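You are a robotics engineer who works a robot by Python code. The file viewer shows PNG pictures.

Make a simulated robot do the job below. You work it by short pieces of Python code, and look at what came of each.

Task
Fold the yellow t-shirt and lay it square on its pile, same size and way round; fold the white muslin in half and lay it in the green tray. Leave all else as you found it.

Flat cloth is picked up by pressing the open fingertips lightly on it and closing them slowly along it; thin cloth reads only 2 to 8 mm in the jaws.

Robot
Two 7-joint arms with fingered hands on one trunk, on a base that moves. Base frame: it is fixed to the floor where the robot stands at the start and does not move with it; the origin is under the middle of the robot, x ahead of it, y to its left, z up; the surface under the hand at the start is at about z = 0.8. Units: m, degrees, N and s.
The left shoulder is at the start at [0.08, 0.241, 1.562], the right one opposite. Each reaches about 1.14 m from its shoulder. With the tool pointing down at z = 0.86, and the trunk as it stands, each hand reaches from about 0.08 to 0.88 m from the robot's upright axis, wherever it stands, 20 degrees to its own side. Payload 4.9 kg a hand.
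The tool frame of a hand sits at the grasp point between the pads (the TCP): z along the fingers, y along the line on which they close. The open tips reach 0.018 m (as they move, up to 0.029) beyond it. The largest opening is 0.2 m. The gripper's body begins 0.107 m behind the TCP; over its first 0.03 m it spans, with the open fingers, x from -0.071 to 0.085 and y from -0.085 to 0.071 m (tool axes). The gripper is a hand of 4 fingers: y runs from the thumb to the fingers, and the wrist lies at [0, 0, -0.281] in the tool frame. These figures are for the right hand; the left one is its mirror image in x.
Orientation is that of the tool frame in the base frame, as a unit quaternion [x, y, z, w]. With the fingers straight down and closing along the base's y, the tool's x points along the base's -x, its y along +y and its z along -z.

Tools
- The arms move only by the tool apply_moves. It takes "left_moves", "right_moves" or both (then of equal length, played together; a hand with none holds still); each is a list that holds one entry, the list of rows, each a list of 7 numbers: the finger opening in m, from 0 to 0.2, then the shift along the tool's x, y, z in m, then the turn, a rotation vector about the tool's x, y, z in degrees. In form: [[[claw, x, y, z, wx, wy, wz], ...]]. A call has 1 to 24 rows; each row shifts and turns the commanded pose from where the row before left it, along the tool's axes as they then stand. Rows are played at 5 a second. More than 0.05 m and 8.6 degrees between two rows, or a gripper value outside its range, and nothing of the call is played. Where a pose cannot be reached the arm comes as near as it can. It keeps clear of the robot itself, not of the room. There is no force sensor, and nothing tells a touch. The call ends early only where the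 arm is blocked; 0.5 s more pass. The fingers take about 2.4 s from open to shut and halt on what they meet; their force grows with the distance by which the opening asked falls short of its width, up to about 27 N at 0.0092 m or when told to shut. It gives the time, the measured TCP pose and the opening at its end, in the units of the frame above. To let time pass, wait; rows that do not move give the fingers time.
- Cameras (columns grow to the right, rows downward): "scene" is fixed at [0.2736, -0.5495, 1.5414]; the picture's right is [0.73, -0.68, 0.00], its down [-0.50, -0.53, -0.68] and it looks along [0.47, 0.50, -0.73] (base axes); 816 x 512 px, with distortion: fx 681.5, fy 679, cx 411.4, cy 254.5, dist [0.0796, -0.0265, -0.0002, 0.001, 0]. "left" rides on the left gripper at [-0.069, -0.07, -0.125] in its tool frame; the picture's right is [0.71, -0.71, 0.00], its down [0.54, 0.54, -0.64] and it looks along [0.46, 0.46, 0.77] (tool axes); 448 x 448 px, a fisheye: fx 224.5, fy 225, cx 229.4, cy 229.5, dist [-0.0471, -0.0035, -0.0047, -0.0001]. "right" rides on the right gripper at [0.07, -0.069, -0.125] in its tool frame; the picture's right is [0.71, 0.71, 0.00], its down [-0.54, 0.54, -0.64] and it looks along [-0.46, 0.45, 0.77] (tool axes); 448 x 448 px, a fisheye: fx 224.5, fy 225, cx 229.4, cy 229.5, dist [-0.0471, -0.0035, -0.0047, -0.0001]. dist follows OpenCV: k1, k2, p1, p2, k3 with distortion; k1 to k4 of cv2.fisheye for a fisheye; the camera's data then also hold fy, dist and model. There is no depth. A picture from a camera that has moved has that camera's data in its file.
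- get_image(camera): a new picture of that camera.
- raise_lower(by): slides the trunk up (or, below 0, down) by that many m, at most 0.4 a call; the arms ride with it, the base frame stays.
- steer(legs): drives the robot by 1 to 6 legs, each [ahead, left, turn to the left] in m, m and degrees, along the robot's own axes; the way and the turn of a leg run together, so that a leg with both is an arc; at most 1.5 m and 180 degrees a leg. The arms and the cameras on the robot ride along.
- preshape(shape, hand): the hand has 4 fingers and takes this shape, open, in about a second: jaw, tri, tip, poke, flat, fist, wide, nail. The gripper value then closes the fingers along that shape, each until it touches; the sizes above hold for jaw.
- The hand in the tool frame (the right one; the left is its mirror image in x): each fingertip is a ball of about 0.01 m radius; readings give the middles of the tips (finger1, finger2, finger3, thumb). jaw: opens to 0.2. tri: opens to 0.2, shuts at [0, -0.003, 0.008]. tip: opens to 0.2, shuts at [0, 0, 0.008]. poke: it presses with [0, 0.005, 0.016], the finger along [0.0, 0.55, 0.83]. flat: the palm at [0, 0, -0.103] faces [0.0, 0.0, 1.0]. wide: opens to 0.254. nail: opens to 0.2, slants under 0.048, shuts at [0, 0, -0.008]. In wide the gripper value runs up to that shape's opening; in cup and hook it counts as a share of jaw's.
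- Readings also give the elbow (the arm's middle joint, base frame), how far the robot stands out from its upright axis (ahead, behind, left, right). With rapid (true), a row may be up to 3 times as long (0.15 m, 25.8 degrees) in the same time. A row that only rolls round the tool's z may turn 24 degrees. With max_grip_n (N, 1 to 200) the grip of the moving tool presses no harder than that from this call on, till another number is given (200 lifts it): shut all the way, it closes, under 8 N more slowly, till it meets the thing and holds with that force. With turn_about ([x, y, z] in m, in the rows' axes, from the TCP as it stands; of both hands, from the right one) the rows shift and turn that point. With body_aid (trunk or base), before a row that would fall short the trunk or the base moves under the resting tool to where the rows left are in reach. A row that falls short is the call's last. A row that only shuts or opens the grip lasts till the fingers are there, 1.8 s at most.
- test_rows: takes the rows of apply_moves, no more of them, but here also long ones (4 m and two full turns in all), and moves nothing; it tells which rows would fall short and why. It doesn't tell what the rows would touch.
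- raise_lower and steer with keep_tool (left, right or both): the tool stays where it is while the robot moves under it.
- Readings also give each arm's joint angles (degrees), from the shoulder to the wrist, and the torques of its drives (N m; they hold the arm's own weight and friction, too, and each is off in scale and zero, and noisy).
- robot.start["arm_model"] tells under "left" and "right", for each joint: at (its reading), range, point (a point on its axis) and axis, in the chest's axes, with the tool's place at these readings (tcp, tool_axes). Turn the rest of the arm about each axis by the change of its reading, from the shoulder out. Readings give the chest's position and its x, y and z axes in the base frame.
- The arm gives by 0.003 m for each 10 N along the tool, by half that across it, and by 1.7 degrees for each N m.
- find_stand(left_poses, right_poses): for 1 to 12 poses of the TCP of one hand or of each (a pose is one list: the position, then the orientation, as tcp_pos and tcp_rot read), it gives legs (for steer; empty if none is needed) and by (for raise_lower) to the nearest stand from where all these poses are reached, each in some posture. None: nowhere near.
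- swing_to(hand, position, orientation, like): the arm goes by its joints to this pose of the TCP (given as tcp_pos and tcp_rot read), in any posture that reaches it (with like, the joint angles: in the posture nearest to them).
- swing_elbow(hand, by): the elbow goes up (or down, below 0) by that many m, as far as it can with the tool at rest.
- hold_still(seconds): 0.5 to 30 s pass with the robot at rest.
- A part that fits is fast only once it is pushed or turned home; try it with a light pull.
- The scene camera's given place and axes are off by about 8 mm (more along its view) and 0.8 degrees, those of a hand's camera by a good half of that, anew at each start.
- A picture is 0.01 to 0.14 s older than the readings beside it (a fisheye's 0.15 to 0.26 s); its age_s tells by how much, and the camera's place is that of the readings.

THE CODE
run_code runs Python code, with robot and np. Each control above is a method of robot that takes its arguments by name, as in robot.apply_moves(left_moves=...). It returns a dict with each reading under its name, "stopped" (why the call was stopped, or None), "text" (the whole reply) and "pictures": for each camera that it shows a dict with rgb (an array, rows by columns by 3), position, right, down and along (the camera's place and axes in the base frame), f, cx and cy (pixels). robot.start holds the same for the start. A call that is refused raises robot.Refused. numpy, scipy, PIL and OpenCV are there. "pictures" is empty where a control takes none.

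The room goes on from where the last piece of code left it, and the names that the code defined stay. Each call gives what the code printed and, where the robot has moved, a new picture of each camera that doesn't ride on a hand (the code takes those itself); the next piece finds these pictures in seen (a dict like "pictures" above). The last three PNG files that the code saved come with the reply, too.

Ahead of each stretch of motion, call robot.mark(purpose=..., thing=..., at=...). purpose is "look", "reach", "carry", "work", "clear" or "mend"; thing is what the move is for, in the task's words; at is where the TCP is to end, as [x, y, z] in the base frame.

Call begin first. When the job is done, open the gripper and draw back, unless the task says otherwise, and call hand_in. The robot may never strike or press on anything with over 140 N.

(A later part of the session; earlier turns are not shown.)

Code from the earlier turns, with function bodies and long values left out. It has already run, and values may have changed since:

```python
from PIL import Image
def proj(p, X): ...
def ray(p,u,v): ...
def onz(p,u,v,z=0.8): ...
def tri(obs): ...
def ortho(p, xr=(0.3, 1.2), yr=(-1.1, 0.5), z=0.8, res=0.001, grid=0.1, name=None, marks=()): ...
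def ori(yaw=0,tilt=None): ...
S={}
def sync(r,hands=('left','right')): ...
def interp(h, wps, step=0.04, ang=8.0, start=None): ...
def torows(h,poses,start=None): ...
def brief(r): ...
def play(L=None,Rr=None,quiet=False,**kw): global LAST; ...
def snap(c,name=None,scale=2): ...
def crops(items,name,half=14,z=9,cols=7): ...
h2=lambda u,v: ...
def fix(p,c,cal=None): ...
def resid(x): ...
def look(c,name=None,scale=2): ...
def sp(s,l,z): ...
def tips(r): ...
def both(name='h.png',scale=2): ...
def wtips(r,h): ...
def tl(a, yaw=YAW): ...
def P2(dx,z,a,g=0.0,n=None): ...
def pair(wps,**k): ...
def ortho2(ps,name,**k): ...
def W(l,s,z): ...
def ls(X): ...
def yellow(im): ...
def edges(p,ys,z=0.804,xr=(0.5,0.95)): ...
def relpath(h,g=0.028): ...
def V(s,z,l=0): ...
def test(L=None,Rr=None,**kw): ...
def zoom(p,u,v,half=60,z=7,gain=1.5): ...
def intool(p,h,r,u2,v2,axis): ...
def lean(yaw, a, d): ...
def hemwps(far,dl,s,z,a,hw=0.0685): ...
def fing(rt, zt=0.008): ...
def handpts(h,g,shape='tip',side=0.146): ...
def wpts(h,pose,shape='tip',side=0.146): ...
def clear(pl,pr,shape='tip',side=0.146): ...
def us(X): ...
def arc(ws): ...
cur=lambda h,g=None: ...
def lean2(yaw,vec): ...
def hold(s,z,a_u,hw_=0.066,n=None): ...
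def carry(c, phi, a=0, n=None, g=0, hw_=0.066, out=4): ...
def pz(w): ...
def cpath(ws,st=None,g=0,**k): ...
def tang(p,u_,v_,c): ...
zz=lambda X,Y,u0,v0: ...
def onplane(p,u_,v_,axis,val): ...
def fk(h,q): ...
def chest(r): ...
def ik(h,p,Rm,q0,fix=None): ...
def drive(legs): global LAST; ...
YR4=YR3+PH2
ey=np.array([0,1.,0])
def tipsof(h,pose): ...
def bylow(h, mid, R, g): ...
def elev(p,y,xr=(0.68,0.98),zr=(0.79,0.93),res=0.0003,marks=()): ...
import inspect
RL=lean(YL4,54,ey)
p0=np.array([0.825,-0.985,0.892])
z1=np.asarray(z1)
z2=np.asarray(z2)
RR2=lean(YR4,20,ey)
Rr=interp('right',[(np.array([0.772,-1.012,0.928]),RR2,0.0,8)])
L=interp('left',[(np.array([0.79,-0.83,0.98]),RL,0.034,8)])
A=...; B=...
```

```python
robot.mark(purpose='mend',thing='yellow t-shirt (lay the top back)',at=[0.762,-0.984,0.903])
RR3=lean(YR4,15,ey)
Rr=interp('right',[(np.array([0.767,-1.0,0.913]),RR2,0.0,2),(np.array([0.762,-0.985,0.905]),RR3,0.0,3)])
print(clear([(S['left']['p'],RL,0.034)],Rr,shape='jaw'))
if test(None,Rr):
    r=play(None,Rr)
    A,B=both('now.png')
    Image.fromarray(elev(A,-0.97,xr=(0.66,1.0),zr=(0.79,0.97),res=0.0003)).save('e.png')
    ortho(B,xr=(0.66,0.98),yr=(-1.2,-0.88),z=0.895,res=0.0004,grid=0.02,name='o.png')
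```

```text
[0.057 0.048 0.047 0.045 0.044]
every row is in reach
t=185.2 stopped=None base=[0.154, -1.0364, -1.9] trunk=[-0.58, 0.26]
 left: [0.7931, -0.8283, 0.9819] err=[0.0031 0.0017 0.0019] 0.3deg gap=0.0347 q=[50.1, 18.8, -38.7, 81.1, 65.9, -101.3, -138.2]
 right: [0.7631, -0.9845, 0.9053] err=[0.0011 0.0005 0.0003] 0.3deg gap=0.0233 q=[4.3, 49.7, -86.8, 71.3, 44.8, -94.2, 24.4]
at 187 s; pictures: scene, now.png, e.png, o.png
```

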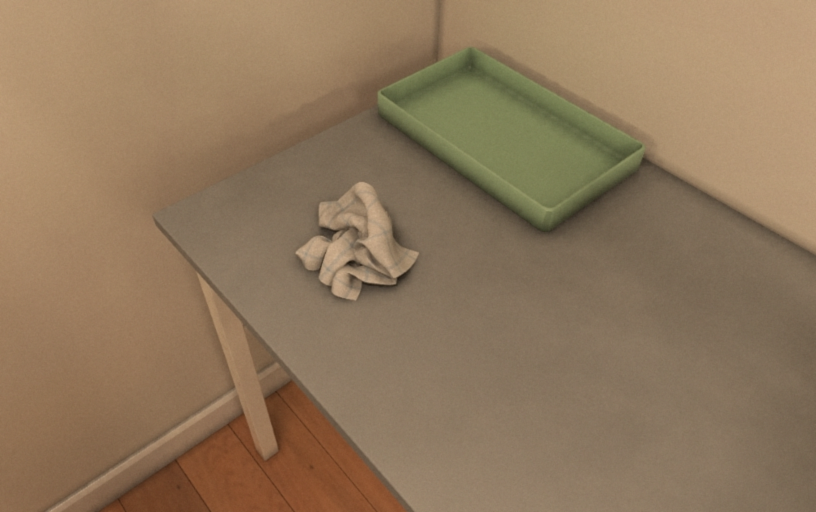

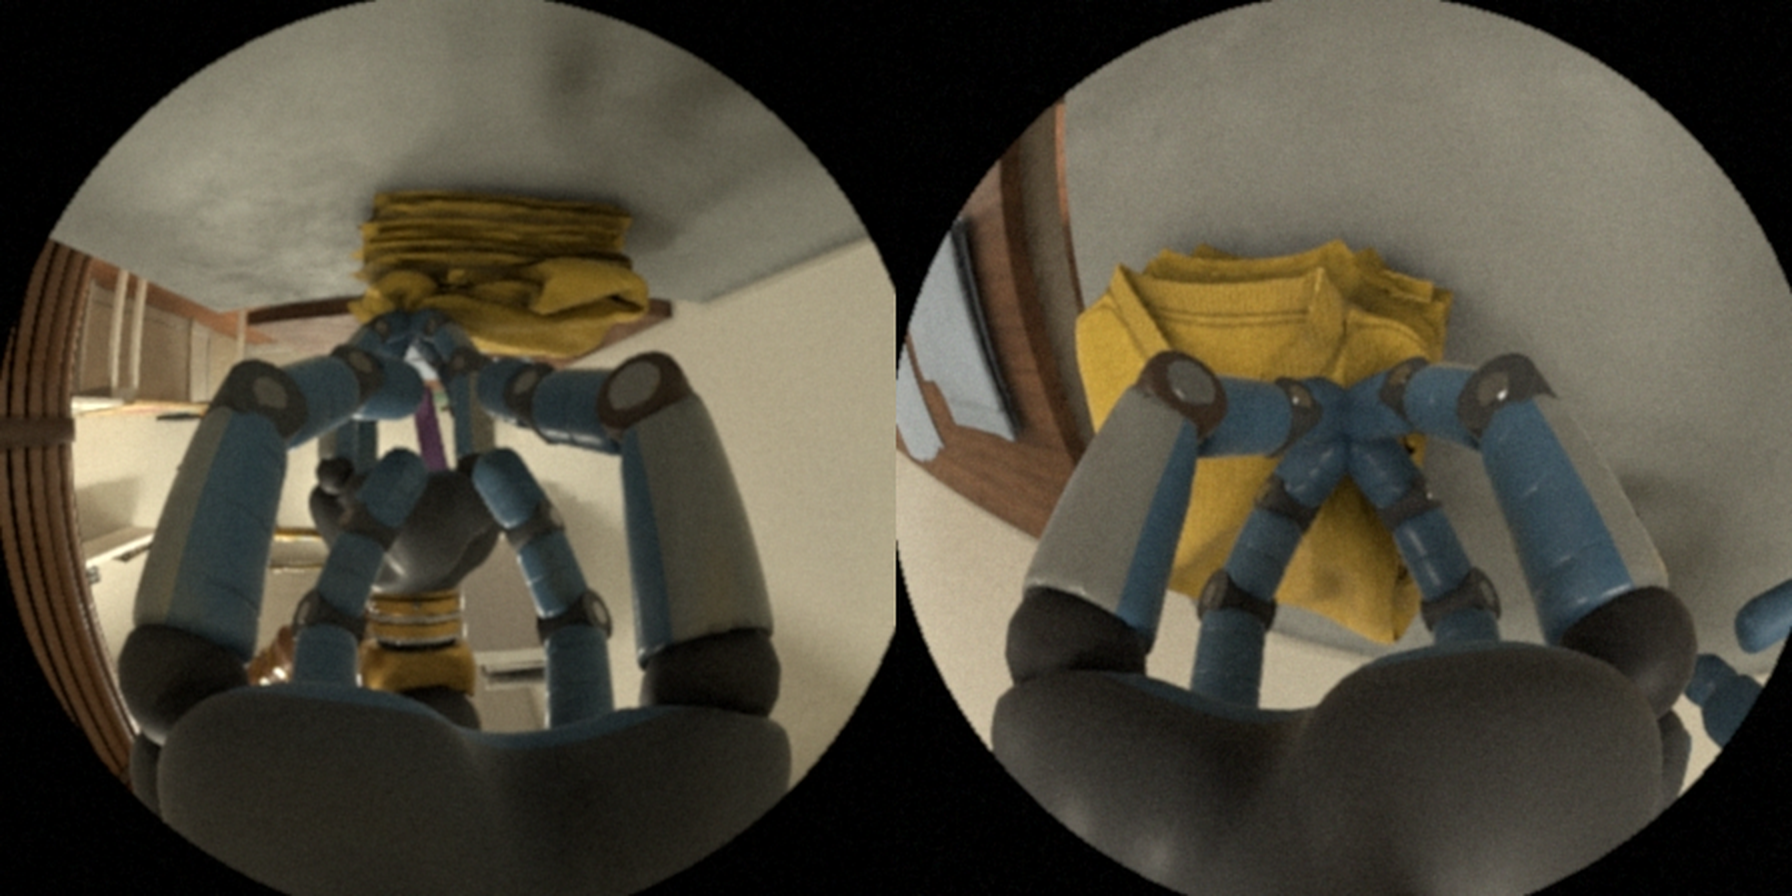

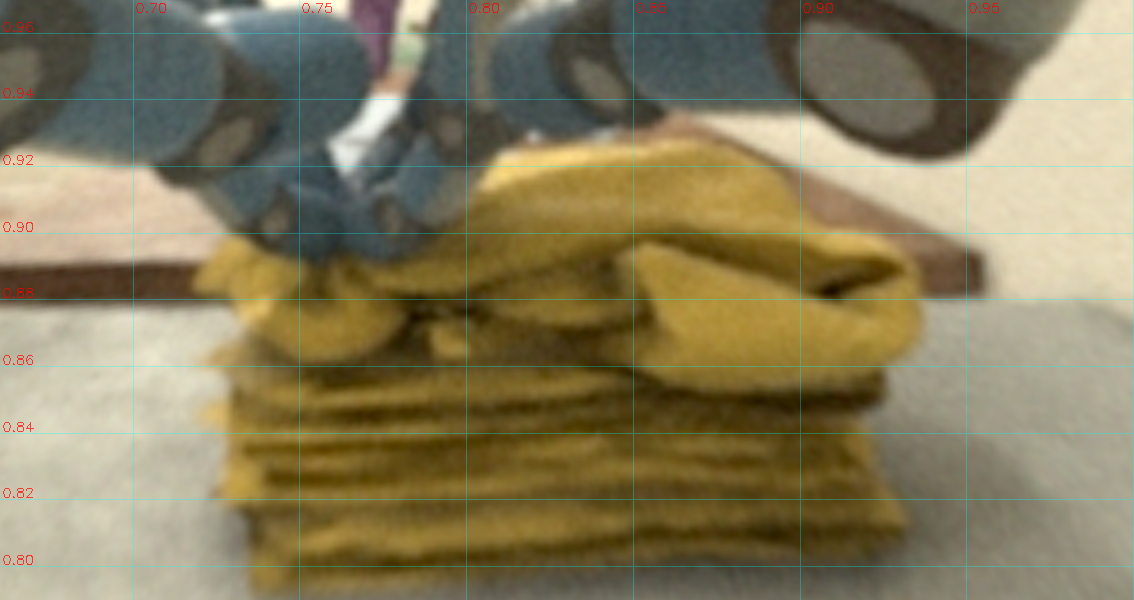

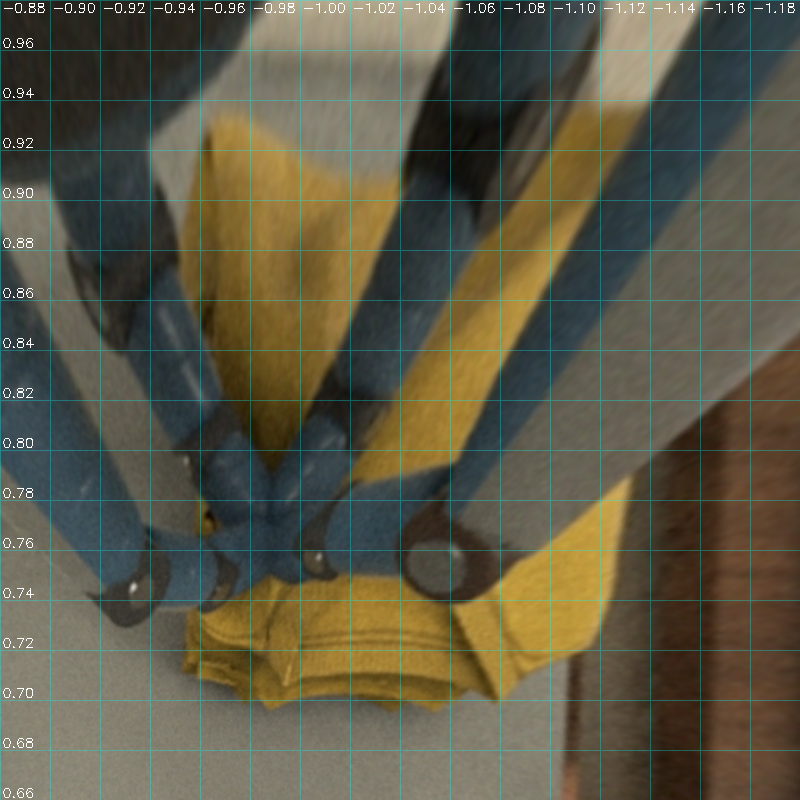

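```python
robot.mark(purpose='clear',thing='yellow t-shirt',at=[0.85,-1.06,1.04])
p0=np.array([0.762,-0.985,0.905])
Rr=interp('right',[(p0,RR3,0.036,5),(p0+[0,0,0.03],RR3,0.04,2),(np.array([0.80,-1.03,1.01]),lean(YR4,5,ey),0.06,3),(np.array([0.85,-1.06,1.04]),ori(YR4),0.08,2)])
print(clear([(S['left']['p'],RL,0.034)],Rr,shape='jaw'))
if test(None,Rr):
    r=play(None,Rr)
    A,B=both('now.png')
    Image.fromarray(elev(A,-0.97,xr=(0.66,1.0),zr=(0.79,0.97),res=0.0003)).save('e.png')
    ortho(B,xr=(0.66,0.98),yr=(-1.2,-0.88),z=0.89,res=0.0004,grid=0.02,name='o.png')
    print(B['position'])
```

```text
[0.044 0.044 0.044 0.044 0.044 0.051 0.054 0.076 0.097 0.119 0.14  0.157]
every row is in reach
t=191.2 stopped=None base=[0.154, -1.0364, -1.9] trunk=[-0.58, 0.26]
 left: [0.7933, -0.8287, 0.9818] err=[0.0033 0.0013 0.0018] 0.3deg gap=0.0347 q=[50.2, 18.7, -38.7, 81.1, 65.9, -101.4, -138.3]
 right: [0.8516, -1.0596, 1.0404] err=[0.0016 0.0004 0.0004] 0.4deg gap=0.0779 q=[21.2, 55.0, -79.4, 84.0, 54.0, -95.0, 12.4]
[ 0.75709182 -1.05671156  1.16707882]
at 191 s; pictures: scene, now.png, e.png, o.png
```

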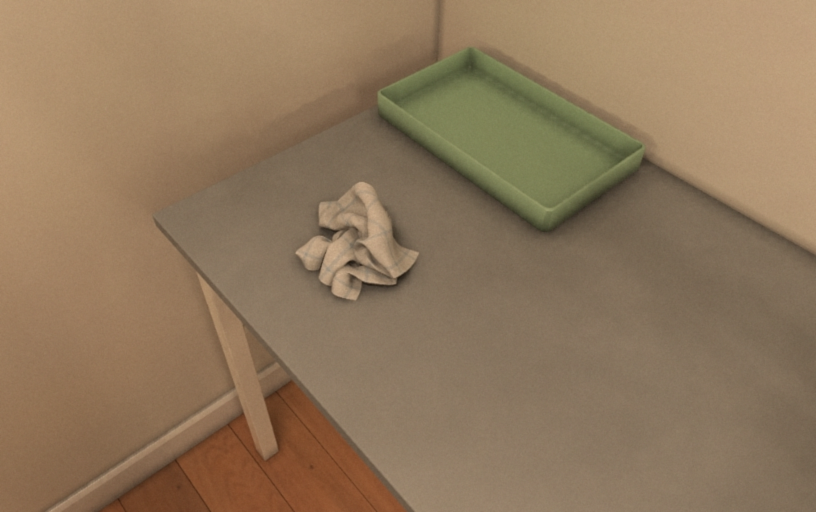

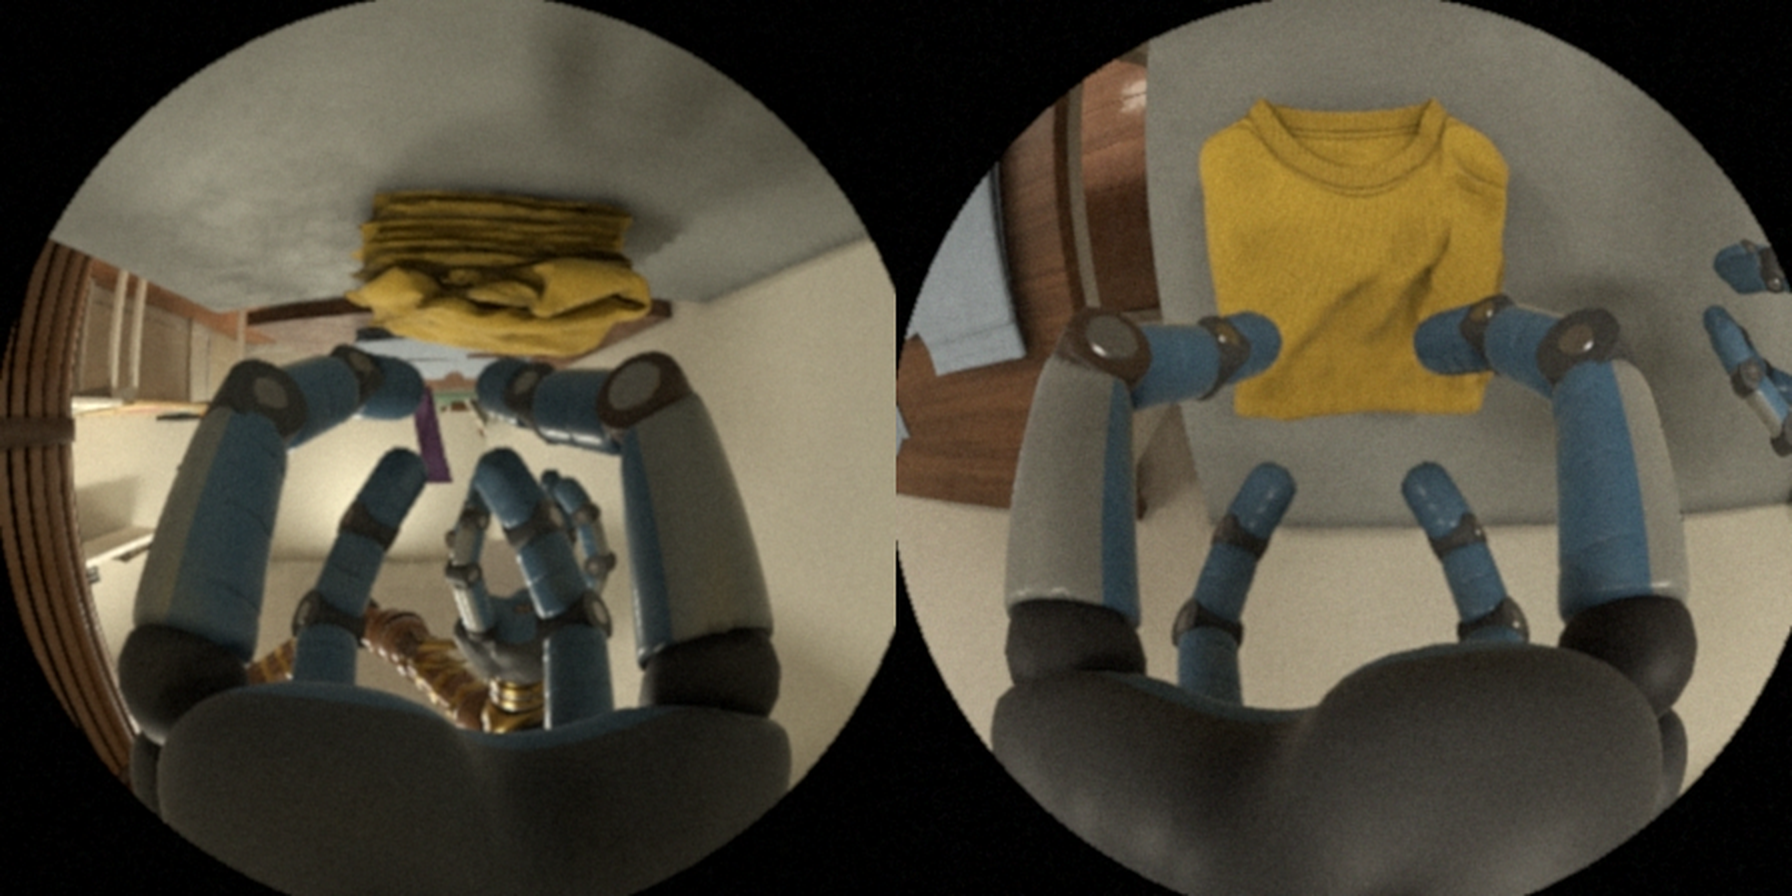

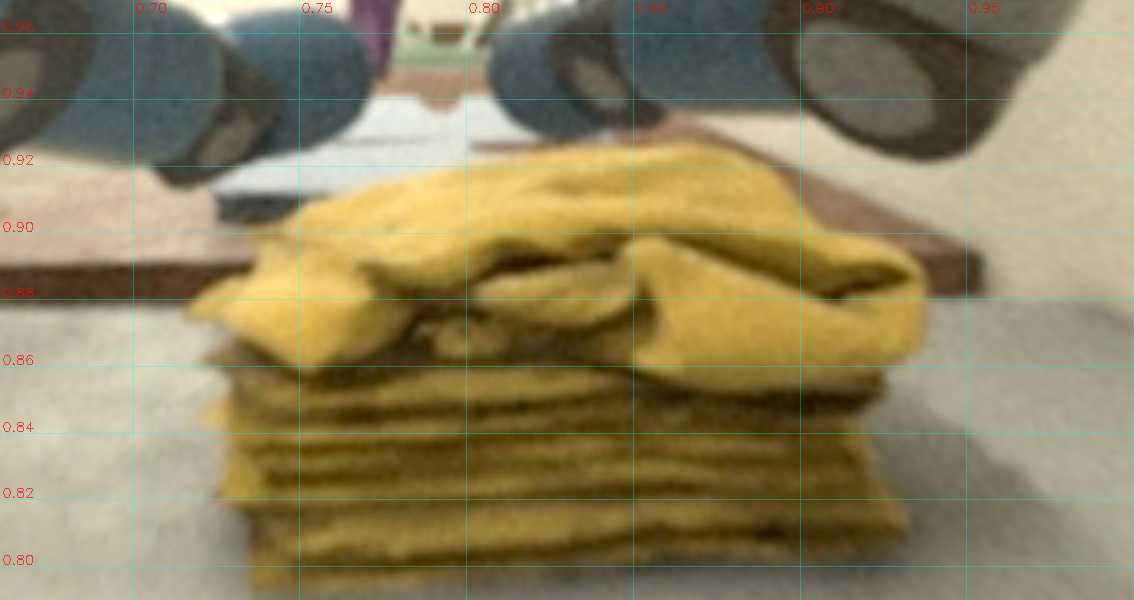

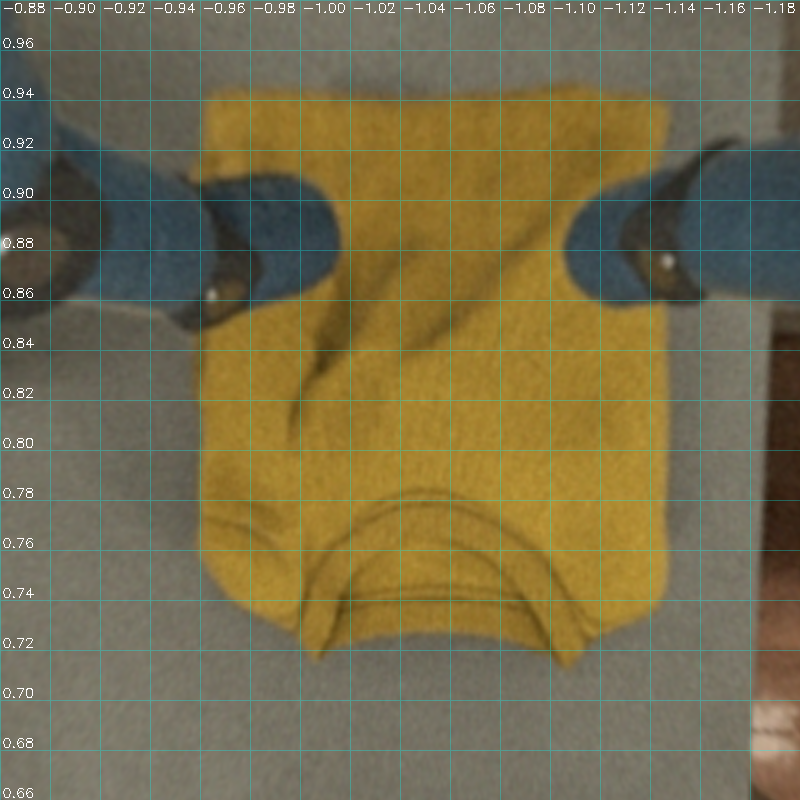

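```python
Cs=[look('scene') for i in range(6)]
C=dict(Cs[0]); C['rgb']=np.mean([c['rgb'].astype(float) for c in Cs],0).astype(np.uint8)
Image.fromarray(np.asarray(zoom(C,357,242,half=72,z=9,gain=1.3))).save('z.png')
Image.fromarray(np.asarray(zoom(C,512,140,half=145,z=5,gain=1.3))).save('z2.png')
ortho(C,xr=(0.5,0.9),yr=(-0.17,0.23),z=0.81,res=0.0004,grid=0.02,name='o.png')
for uv in [(378,92),(470,48),(644,146),(549,209)]:
    print(uv,[np.round(onz(C,*uv,z),3) for z in (0.85,0.86)])
for uv in [(379,113),(547,231),(470,68),(641,163)]:
    print(uv,np.round(onz(C,*uv,0.802),3))
```

```text
(378, 92) [array([0.949, 0.241, 0.85 ]), array([0.94, 0.23, 0.86])]
(470, 48) [array([1.178, 0.232, 0.85 ]), array([1.165, 0.22 , 0.86 ])]
(644, 146) [array([ 1.161, -0.17 ,  0.85 ]), array([ 1.149, -0.175,  0.86 ])]
(549, 209) [array([ 0.932, -0.159,  0.85 ]), array([ 0.923, -0.165,  0.86 ])]
(379, 113) [0.953 0.244 0.802]
(547, 231) [ 0.937 -0.161  0.802]
(470, 68) [1.186 0.234 0.802]
(641, 163) [ 1.18  -0.166  0.802]
at 191 s; pictures: z.png, z2.png, o.png
```

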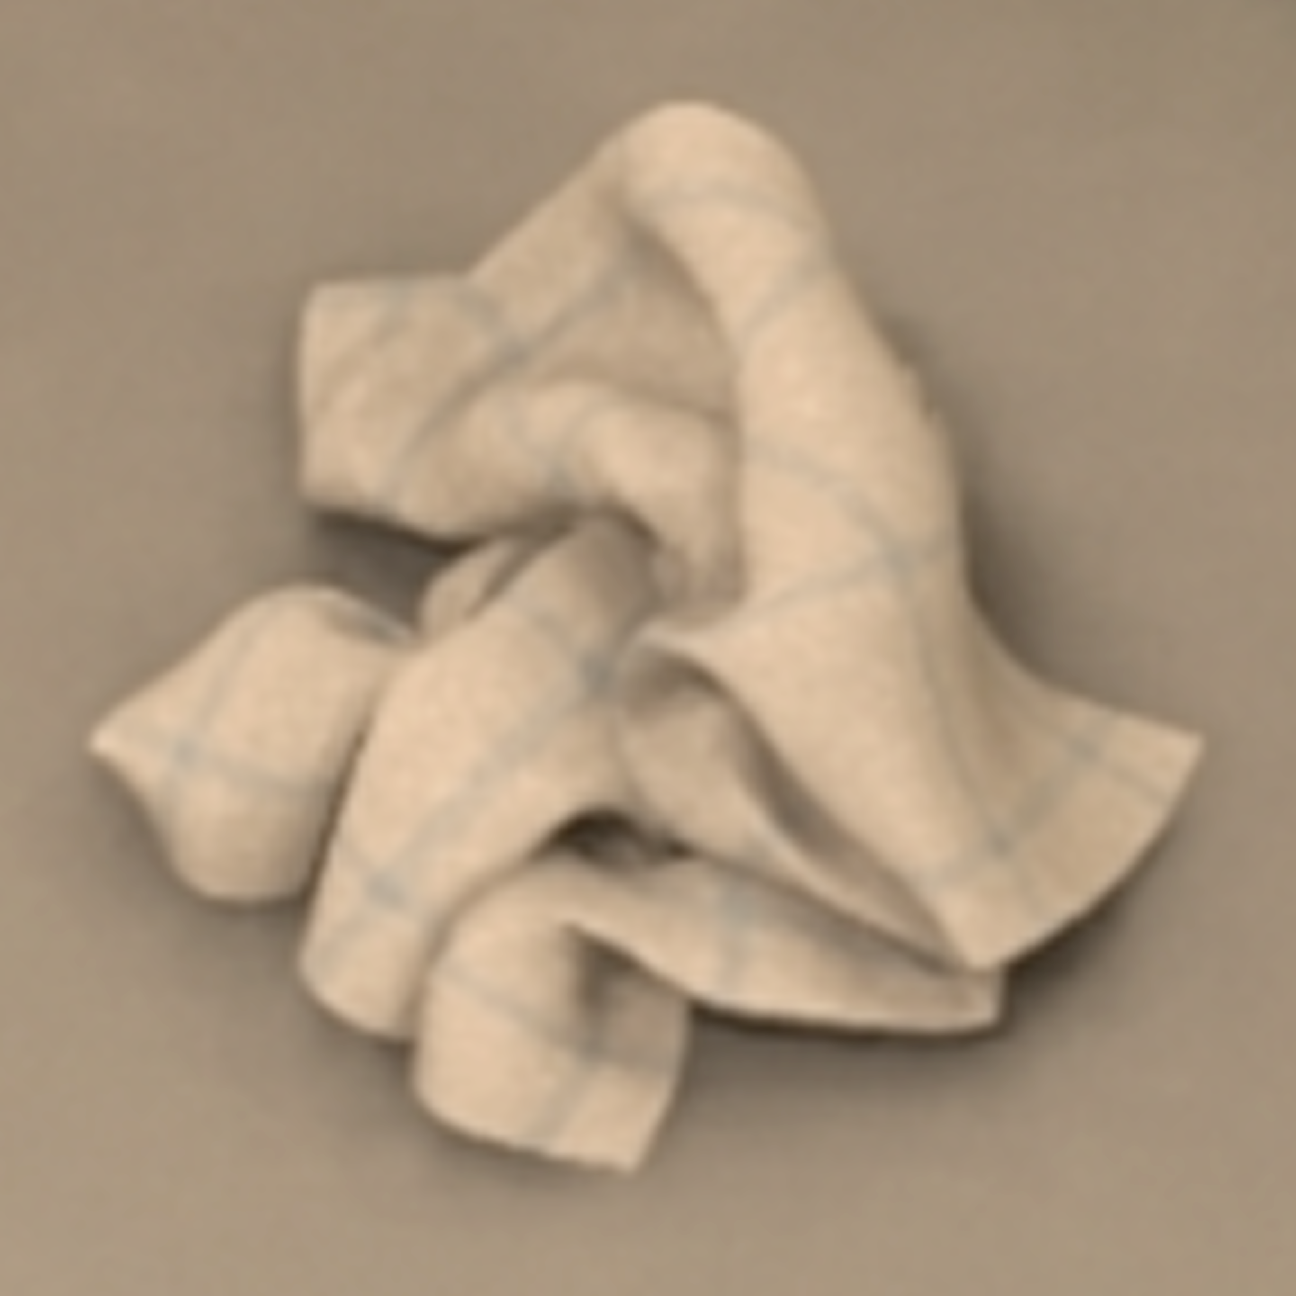

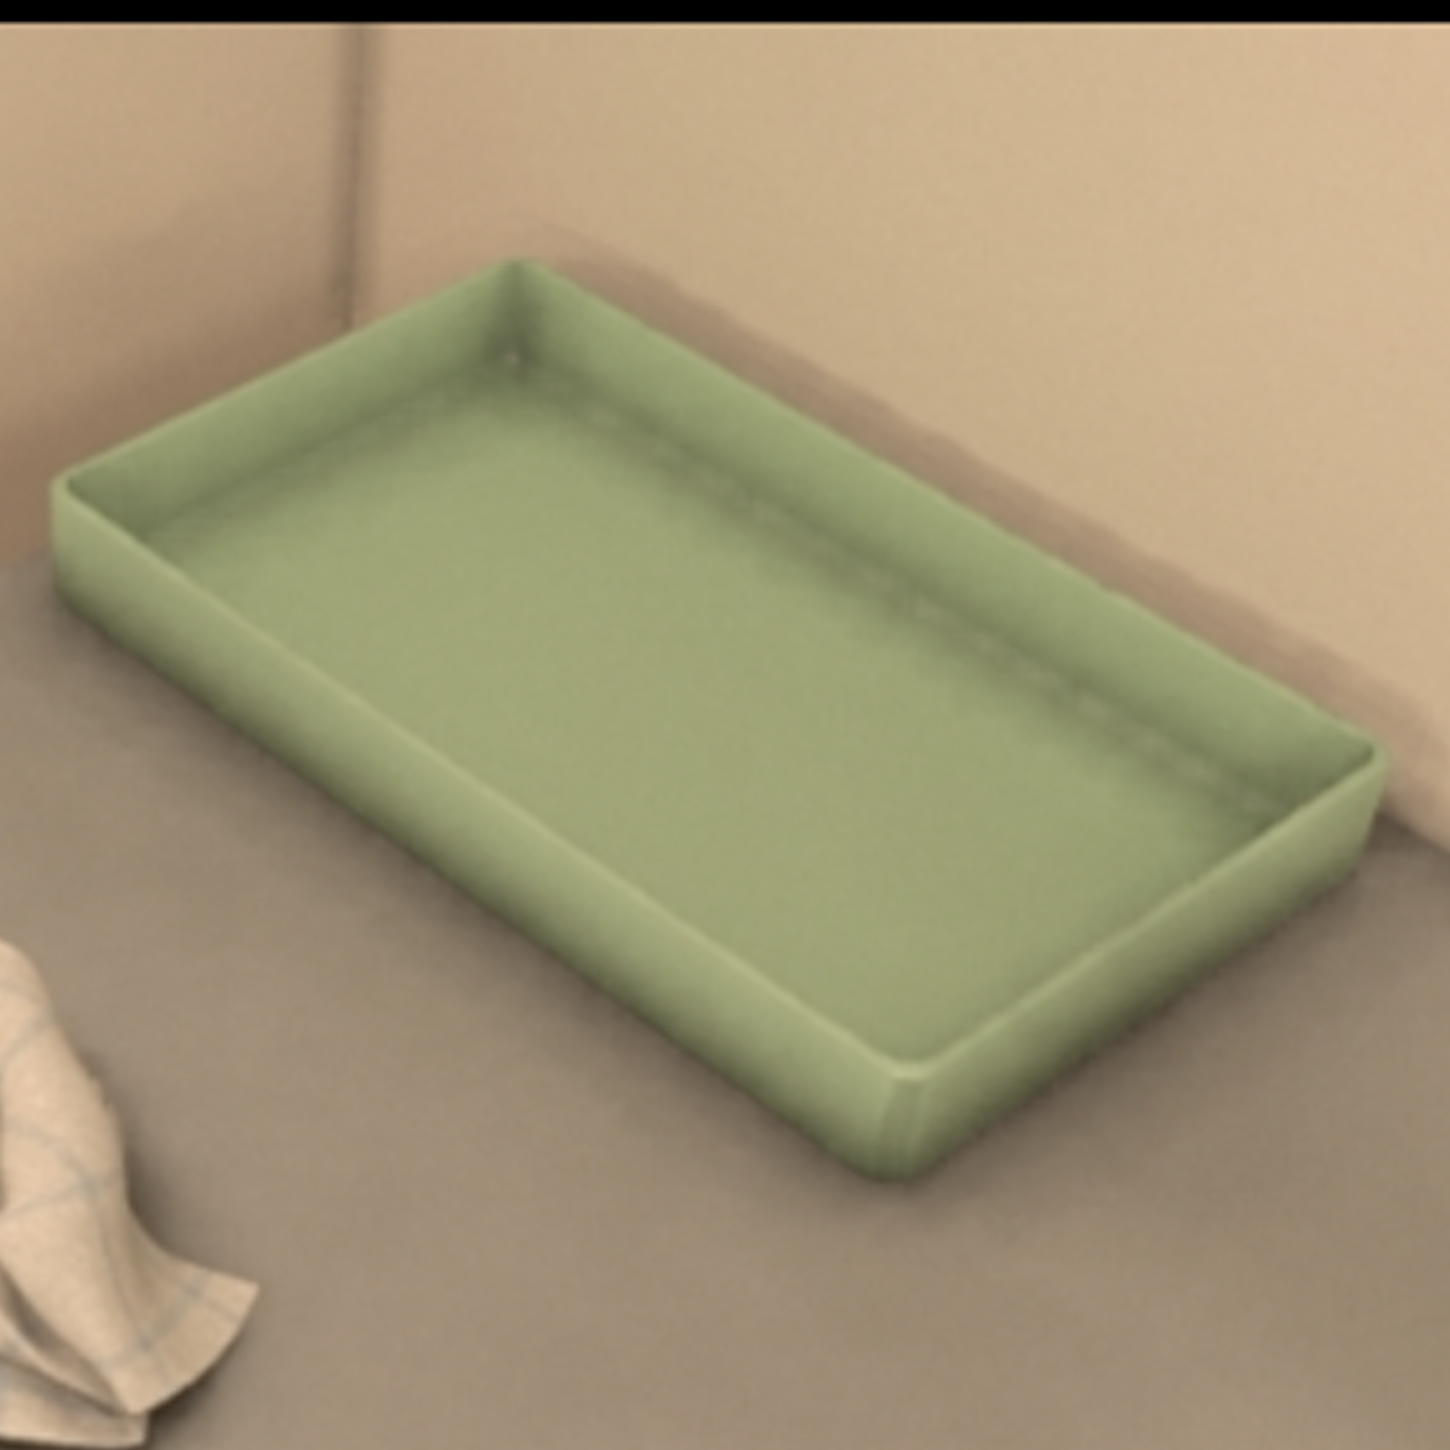

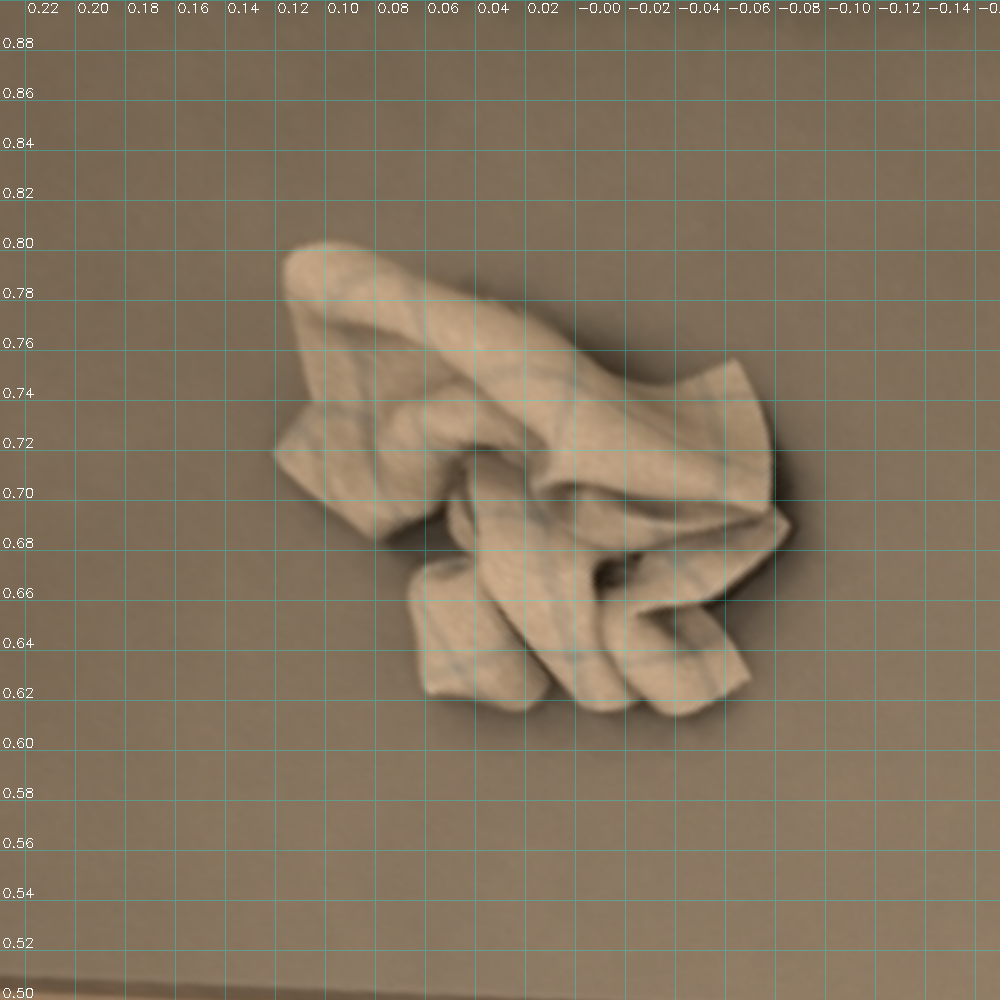

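```python
print(r['text'][:2500])
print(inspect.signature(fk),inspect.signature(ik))
# wall corner ray
for uv in [(439,5),(438,55)]:
    d_=ray(C,*uv); print(uv,d_)
for uv in [(153,216),(370,110),(660,165),(815,255)]:
    print(uv,np.round(onz(C,*uv,0.80),3))
# skirting bottom on the floor
for uv in [(60,511),(230,428),(290,382)]:
    print(uv,np.round(onz(C,*uv,0.0),3))
Image.fromarray(np.asarray(zoom(C,200,400,half=120,z=5,gain=1.5))).save('z.png')
Image.fromarray(np.asarray(zoom(C,700,190,half=110,z=5,gain=1.5))).save('z2.png')
```

```text
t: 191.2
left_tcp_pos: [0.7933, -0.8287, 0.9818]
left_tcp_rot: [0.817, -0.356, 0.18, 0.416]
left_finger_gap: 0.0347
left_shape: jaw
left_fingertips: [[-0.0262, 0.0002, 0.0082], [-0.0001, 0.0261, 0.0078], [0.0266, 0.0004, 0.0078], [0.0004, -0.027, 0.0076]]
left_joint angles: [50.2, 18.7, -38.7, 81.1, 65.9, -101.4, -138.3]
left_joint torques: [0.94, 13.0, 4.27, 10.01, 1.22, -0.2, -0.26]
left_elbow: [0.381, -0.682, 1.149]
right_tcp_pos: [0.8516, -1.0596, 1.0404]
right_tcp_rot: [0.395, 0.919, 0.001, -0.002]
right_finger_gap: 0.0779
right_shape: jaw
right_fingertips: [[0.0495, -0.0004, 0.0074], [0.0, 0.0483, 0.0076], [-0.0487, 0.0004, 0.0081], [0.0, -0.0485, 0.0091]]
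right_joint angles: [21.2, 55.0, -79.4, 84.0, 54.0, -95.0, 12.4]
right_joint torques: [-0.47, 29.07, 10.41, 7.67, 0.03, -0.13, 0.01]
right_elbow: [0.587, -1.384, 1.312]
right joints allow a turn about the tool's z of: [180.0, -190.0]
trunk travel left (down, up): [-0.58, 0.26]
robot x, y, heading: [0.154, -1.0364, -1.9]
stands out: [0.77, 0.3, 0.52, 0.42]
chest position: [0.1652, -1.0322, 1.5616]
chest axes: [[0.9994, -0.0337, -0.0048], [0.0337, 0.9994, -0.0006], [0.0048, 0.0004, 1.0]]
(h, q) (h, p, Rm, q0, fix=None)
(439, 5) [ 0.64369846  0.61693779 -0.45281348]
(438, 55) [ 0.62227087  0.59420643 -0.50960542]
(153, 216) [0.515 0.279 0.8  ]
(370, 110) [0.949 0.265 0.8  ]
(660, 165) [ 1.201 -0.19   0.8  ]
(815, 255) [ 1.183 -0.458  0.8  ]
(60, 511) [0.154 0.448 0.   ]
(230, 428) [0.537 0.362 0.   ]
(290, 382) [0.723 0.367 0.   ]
at 191 s; pictures: z.png, z2.png
```

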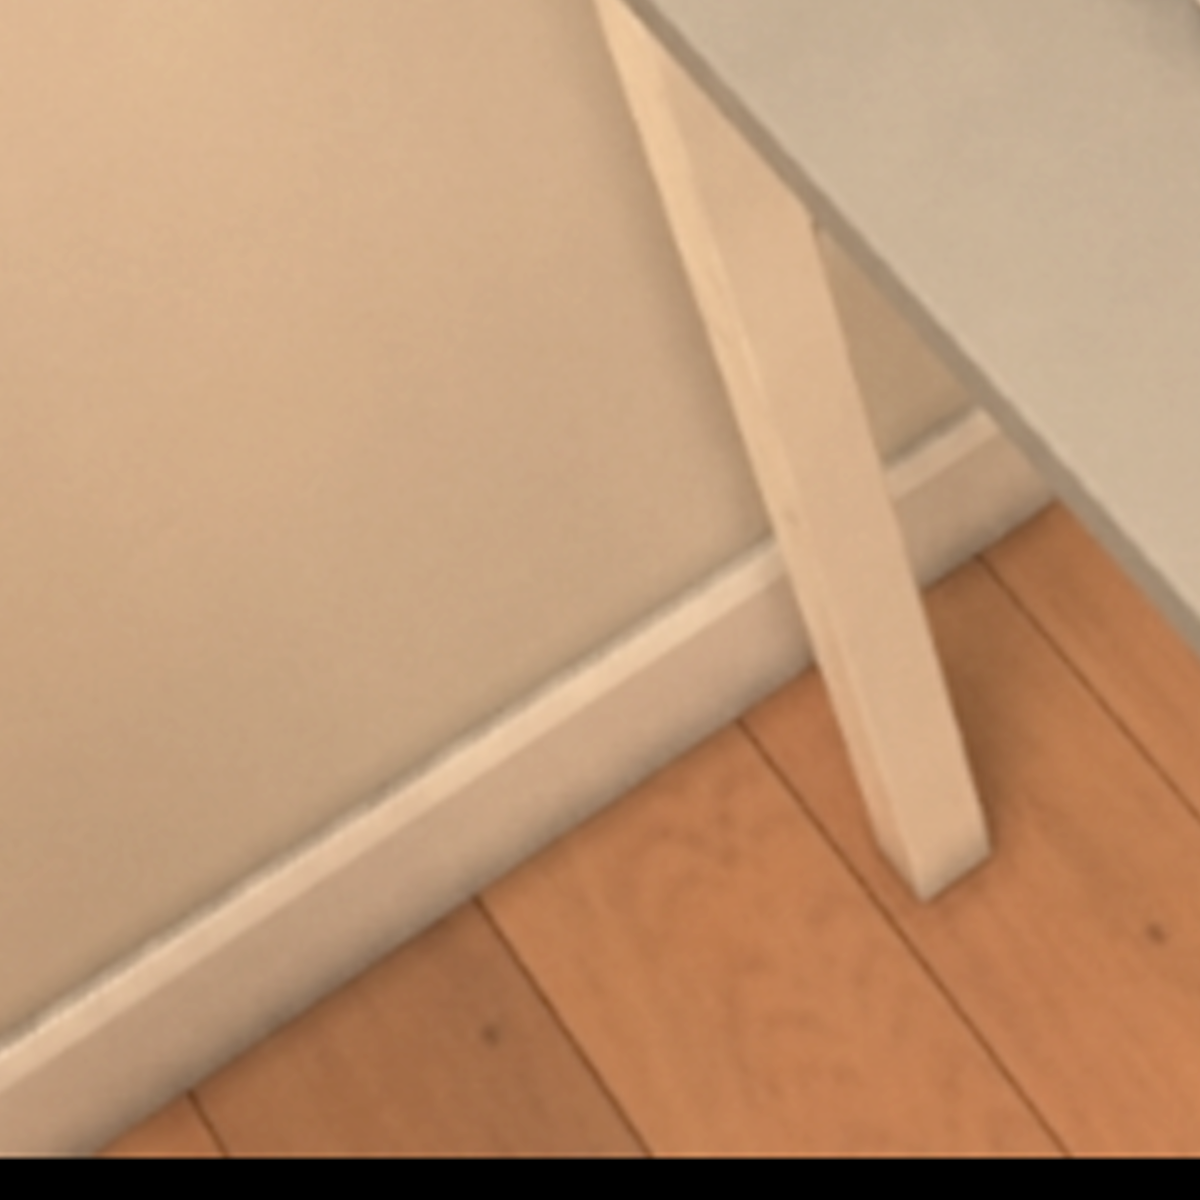

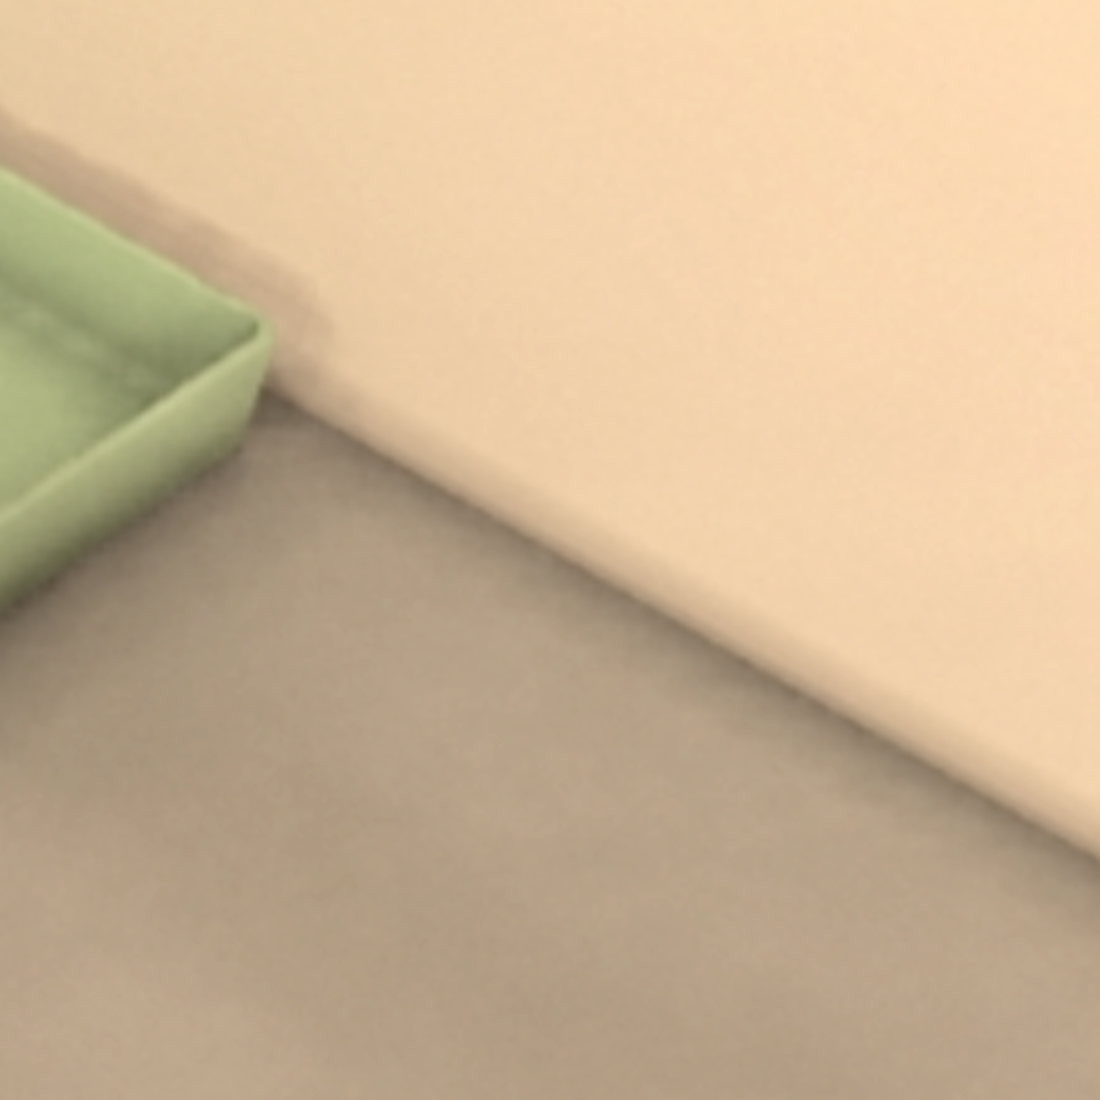

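```python
robot.mark(purpose='reach',thing='white muslin',at=[0.70,-0.12,0.97])
r=drive([[-0.066,0.734,2.0]])
print(r['text'][:1200] if isinstance(r,dict) else r)
print({h:(S[h]['p'],S[h]['g']) for h in S})
A,B=both('now.png')
```

```text
t=195.8 stopped=None base=[0.1061, -0.288, -0.5] trunk=[-0.58, 0.26]
 left: [0.736, -0.0677, 0.9819] err=[-0.0009 -0.0016  0.0019] 0.2deg gap=0.0347 q=[50.1, 18.8, -38.7, 81.1, 65.9, -101.4, -138.3]
 right: [0.8012, -0.2969, 1.0396] err=[-0.0013 -0.0023 -0.0004] 0.5deg gap=0.0783 q=[21.1, 55.0, -79.5, 83.9, 53.9, -94.9, 12.4]
t: 195.8
left_tcp_pos: [0.736, -0.0677, 0.9819]
left_tcp_rot: [0.822, -0.344, 0.186, 0.413]
left_finger_gap: 0.0347
left_shape: jaw
left_fingertips: [[-0.0262, 0.0002, 0.0082], [-0.0001, 0.0261, 0.0078], [0.0266, 0.0004, 0.0078], [0.0004, -0.027, 0.0076]]
left_joint angles: [50.1, 18.8, -38.7, 81.1, 65.9, -101.4, -138.3]
left_joint torques: [1.26, 14.01, 5.05, 9.33, 1.35, -0.23, -0.27]
left_elbow: [0.32, 0.068, 1.149]
right_tcp_pos: [0.8012, -0.2969, 1.0396]
right_tcp_rot: [0.382, 0.924, 0.0, -0.001]
right_finger_gap: 0.0783
right_shape: jaw
right_fingertips: [[0.0495, -0.0004, 0.0074], [0.0003, 0.0497, 0.0083], [-0.0487, 0.0004, 0.0081], [-0.0003, -0.0507, 0.0082]]
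right_joint angles: [21.1, 55.0, -79.5, 83.9, 53.9, -94.9, 12.4]
right_joint torques: [-1.72, 29.99, 10.77, 7.39, 0.14, -0.05, 0.02]
right_elbow: [0.5451, -0.628, 1.312]
trunk travel left (down, up): [-0.58, 0.26]
robot x, y, heading: [0.1061, -0.288, -0.5]
stands out: [0.77, 0.3, 0.51, 0.42]
chest position: [0.1137, -0.2886, 1.5616]
chest axes: [[1.0, -0.0053, -0.0045], [0.0053, 1.0, -0.0002], [0.0045, 0.0002, 1.0]]
{'left': (array([ 0.73686735, -0.06612275,  0.98      ]), 0.034), 'right': (array([ 0.80246884, -0.29458816,  1.04      ]), 0.08)}
at 196 s; pictures: scene, now.png
```

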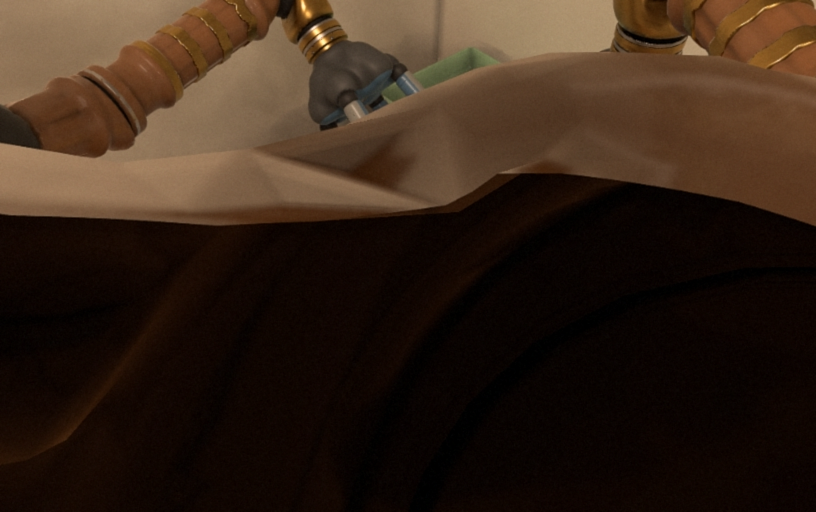

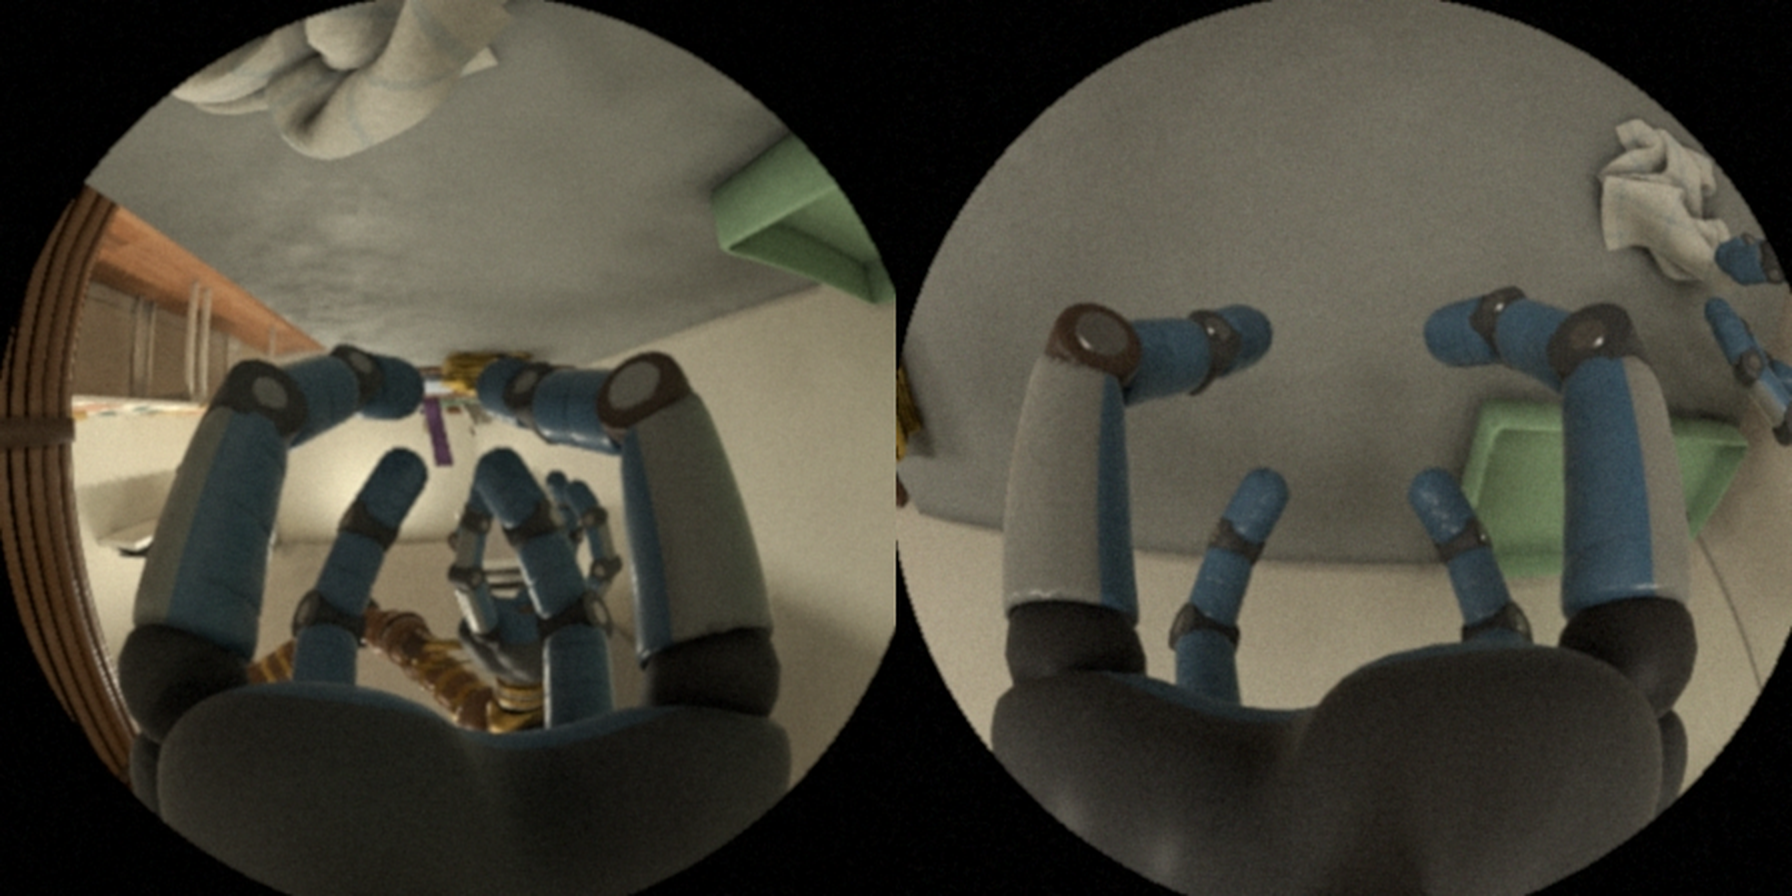

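```python
robot.mark(purpose='reach',thing='white muslin (near corners)',at=[0.70,-0.085,0.95])
YL5,YR5=-135,-45
L=interp('left',[(np.array([0.70,0.08,0.95]),ori(YL5),0.045)])
Rr=interp('right',[(np.array([0.70,-0.085,0.95]),ori(YR5),0.045,len(L))])
print(len(L),clear(L,Rr,shape='jaw'))
if test(L,Rr):
    r=play(L,Rr); print(r['left_elbow'],r['right_elbow'])
    A,B=both('now.png')
    ortho2([A,B],'o.png',xr=(0.56,0.84),yr=(-0.12,0.16),z=0.81,res=0.0003,grid=0.02)
```

```text
13 [0.153 0.14  0.126 0.111 0.098 0.087 0.078 0.073 0.07  0.066 0.056 0.049
 0.045]
every row is in reach
t=198.8 stopped=None base=[0.1061, -0.288, -0.5] trunk=[-0.58, 0.26]
 left: [0.6989, 0.0802, 0.9523] err=[-0.0011  0.0002  0.0023] 0.2deg gap=0.0451 q=[46.7, 12.5, -37.9, 100.4, 8.1, -109.8, -51.2]
 right: [0.6971, -0.0869, 0.9505] err=[-0.0029 -0.0019  0.0005] 0.5deg gap=0.0475 q=[-3.7, 50.4, -78.2, 71.4, 48.8, -86.7, 26.1]
[0.295, 0.027, 1.133] [0.532, -0.469, 1.284]
at 199 s; pictures: scene, now.png, o.png
```

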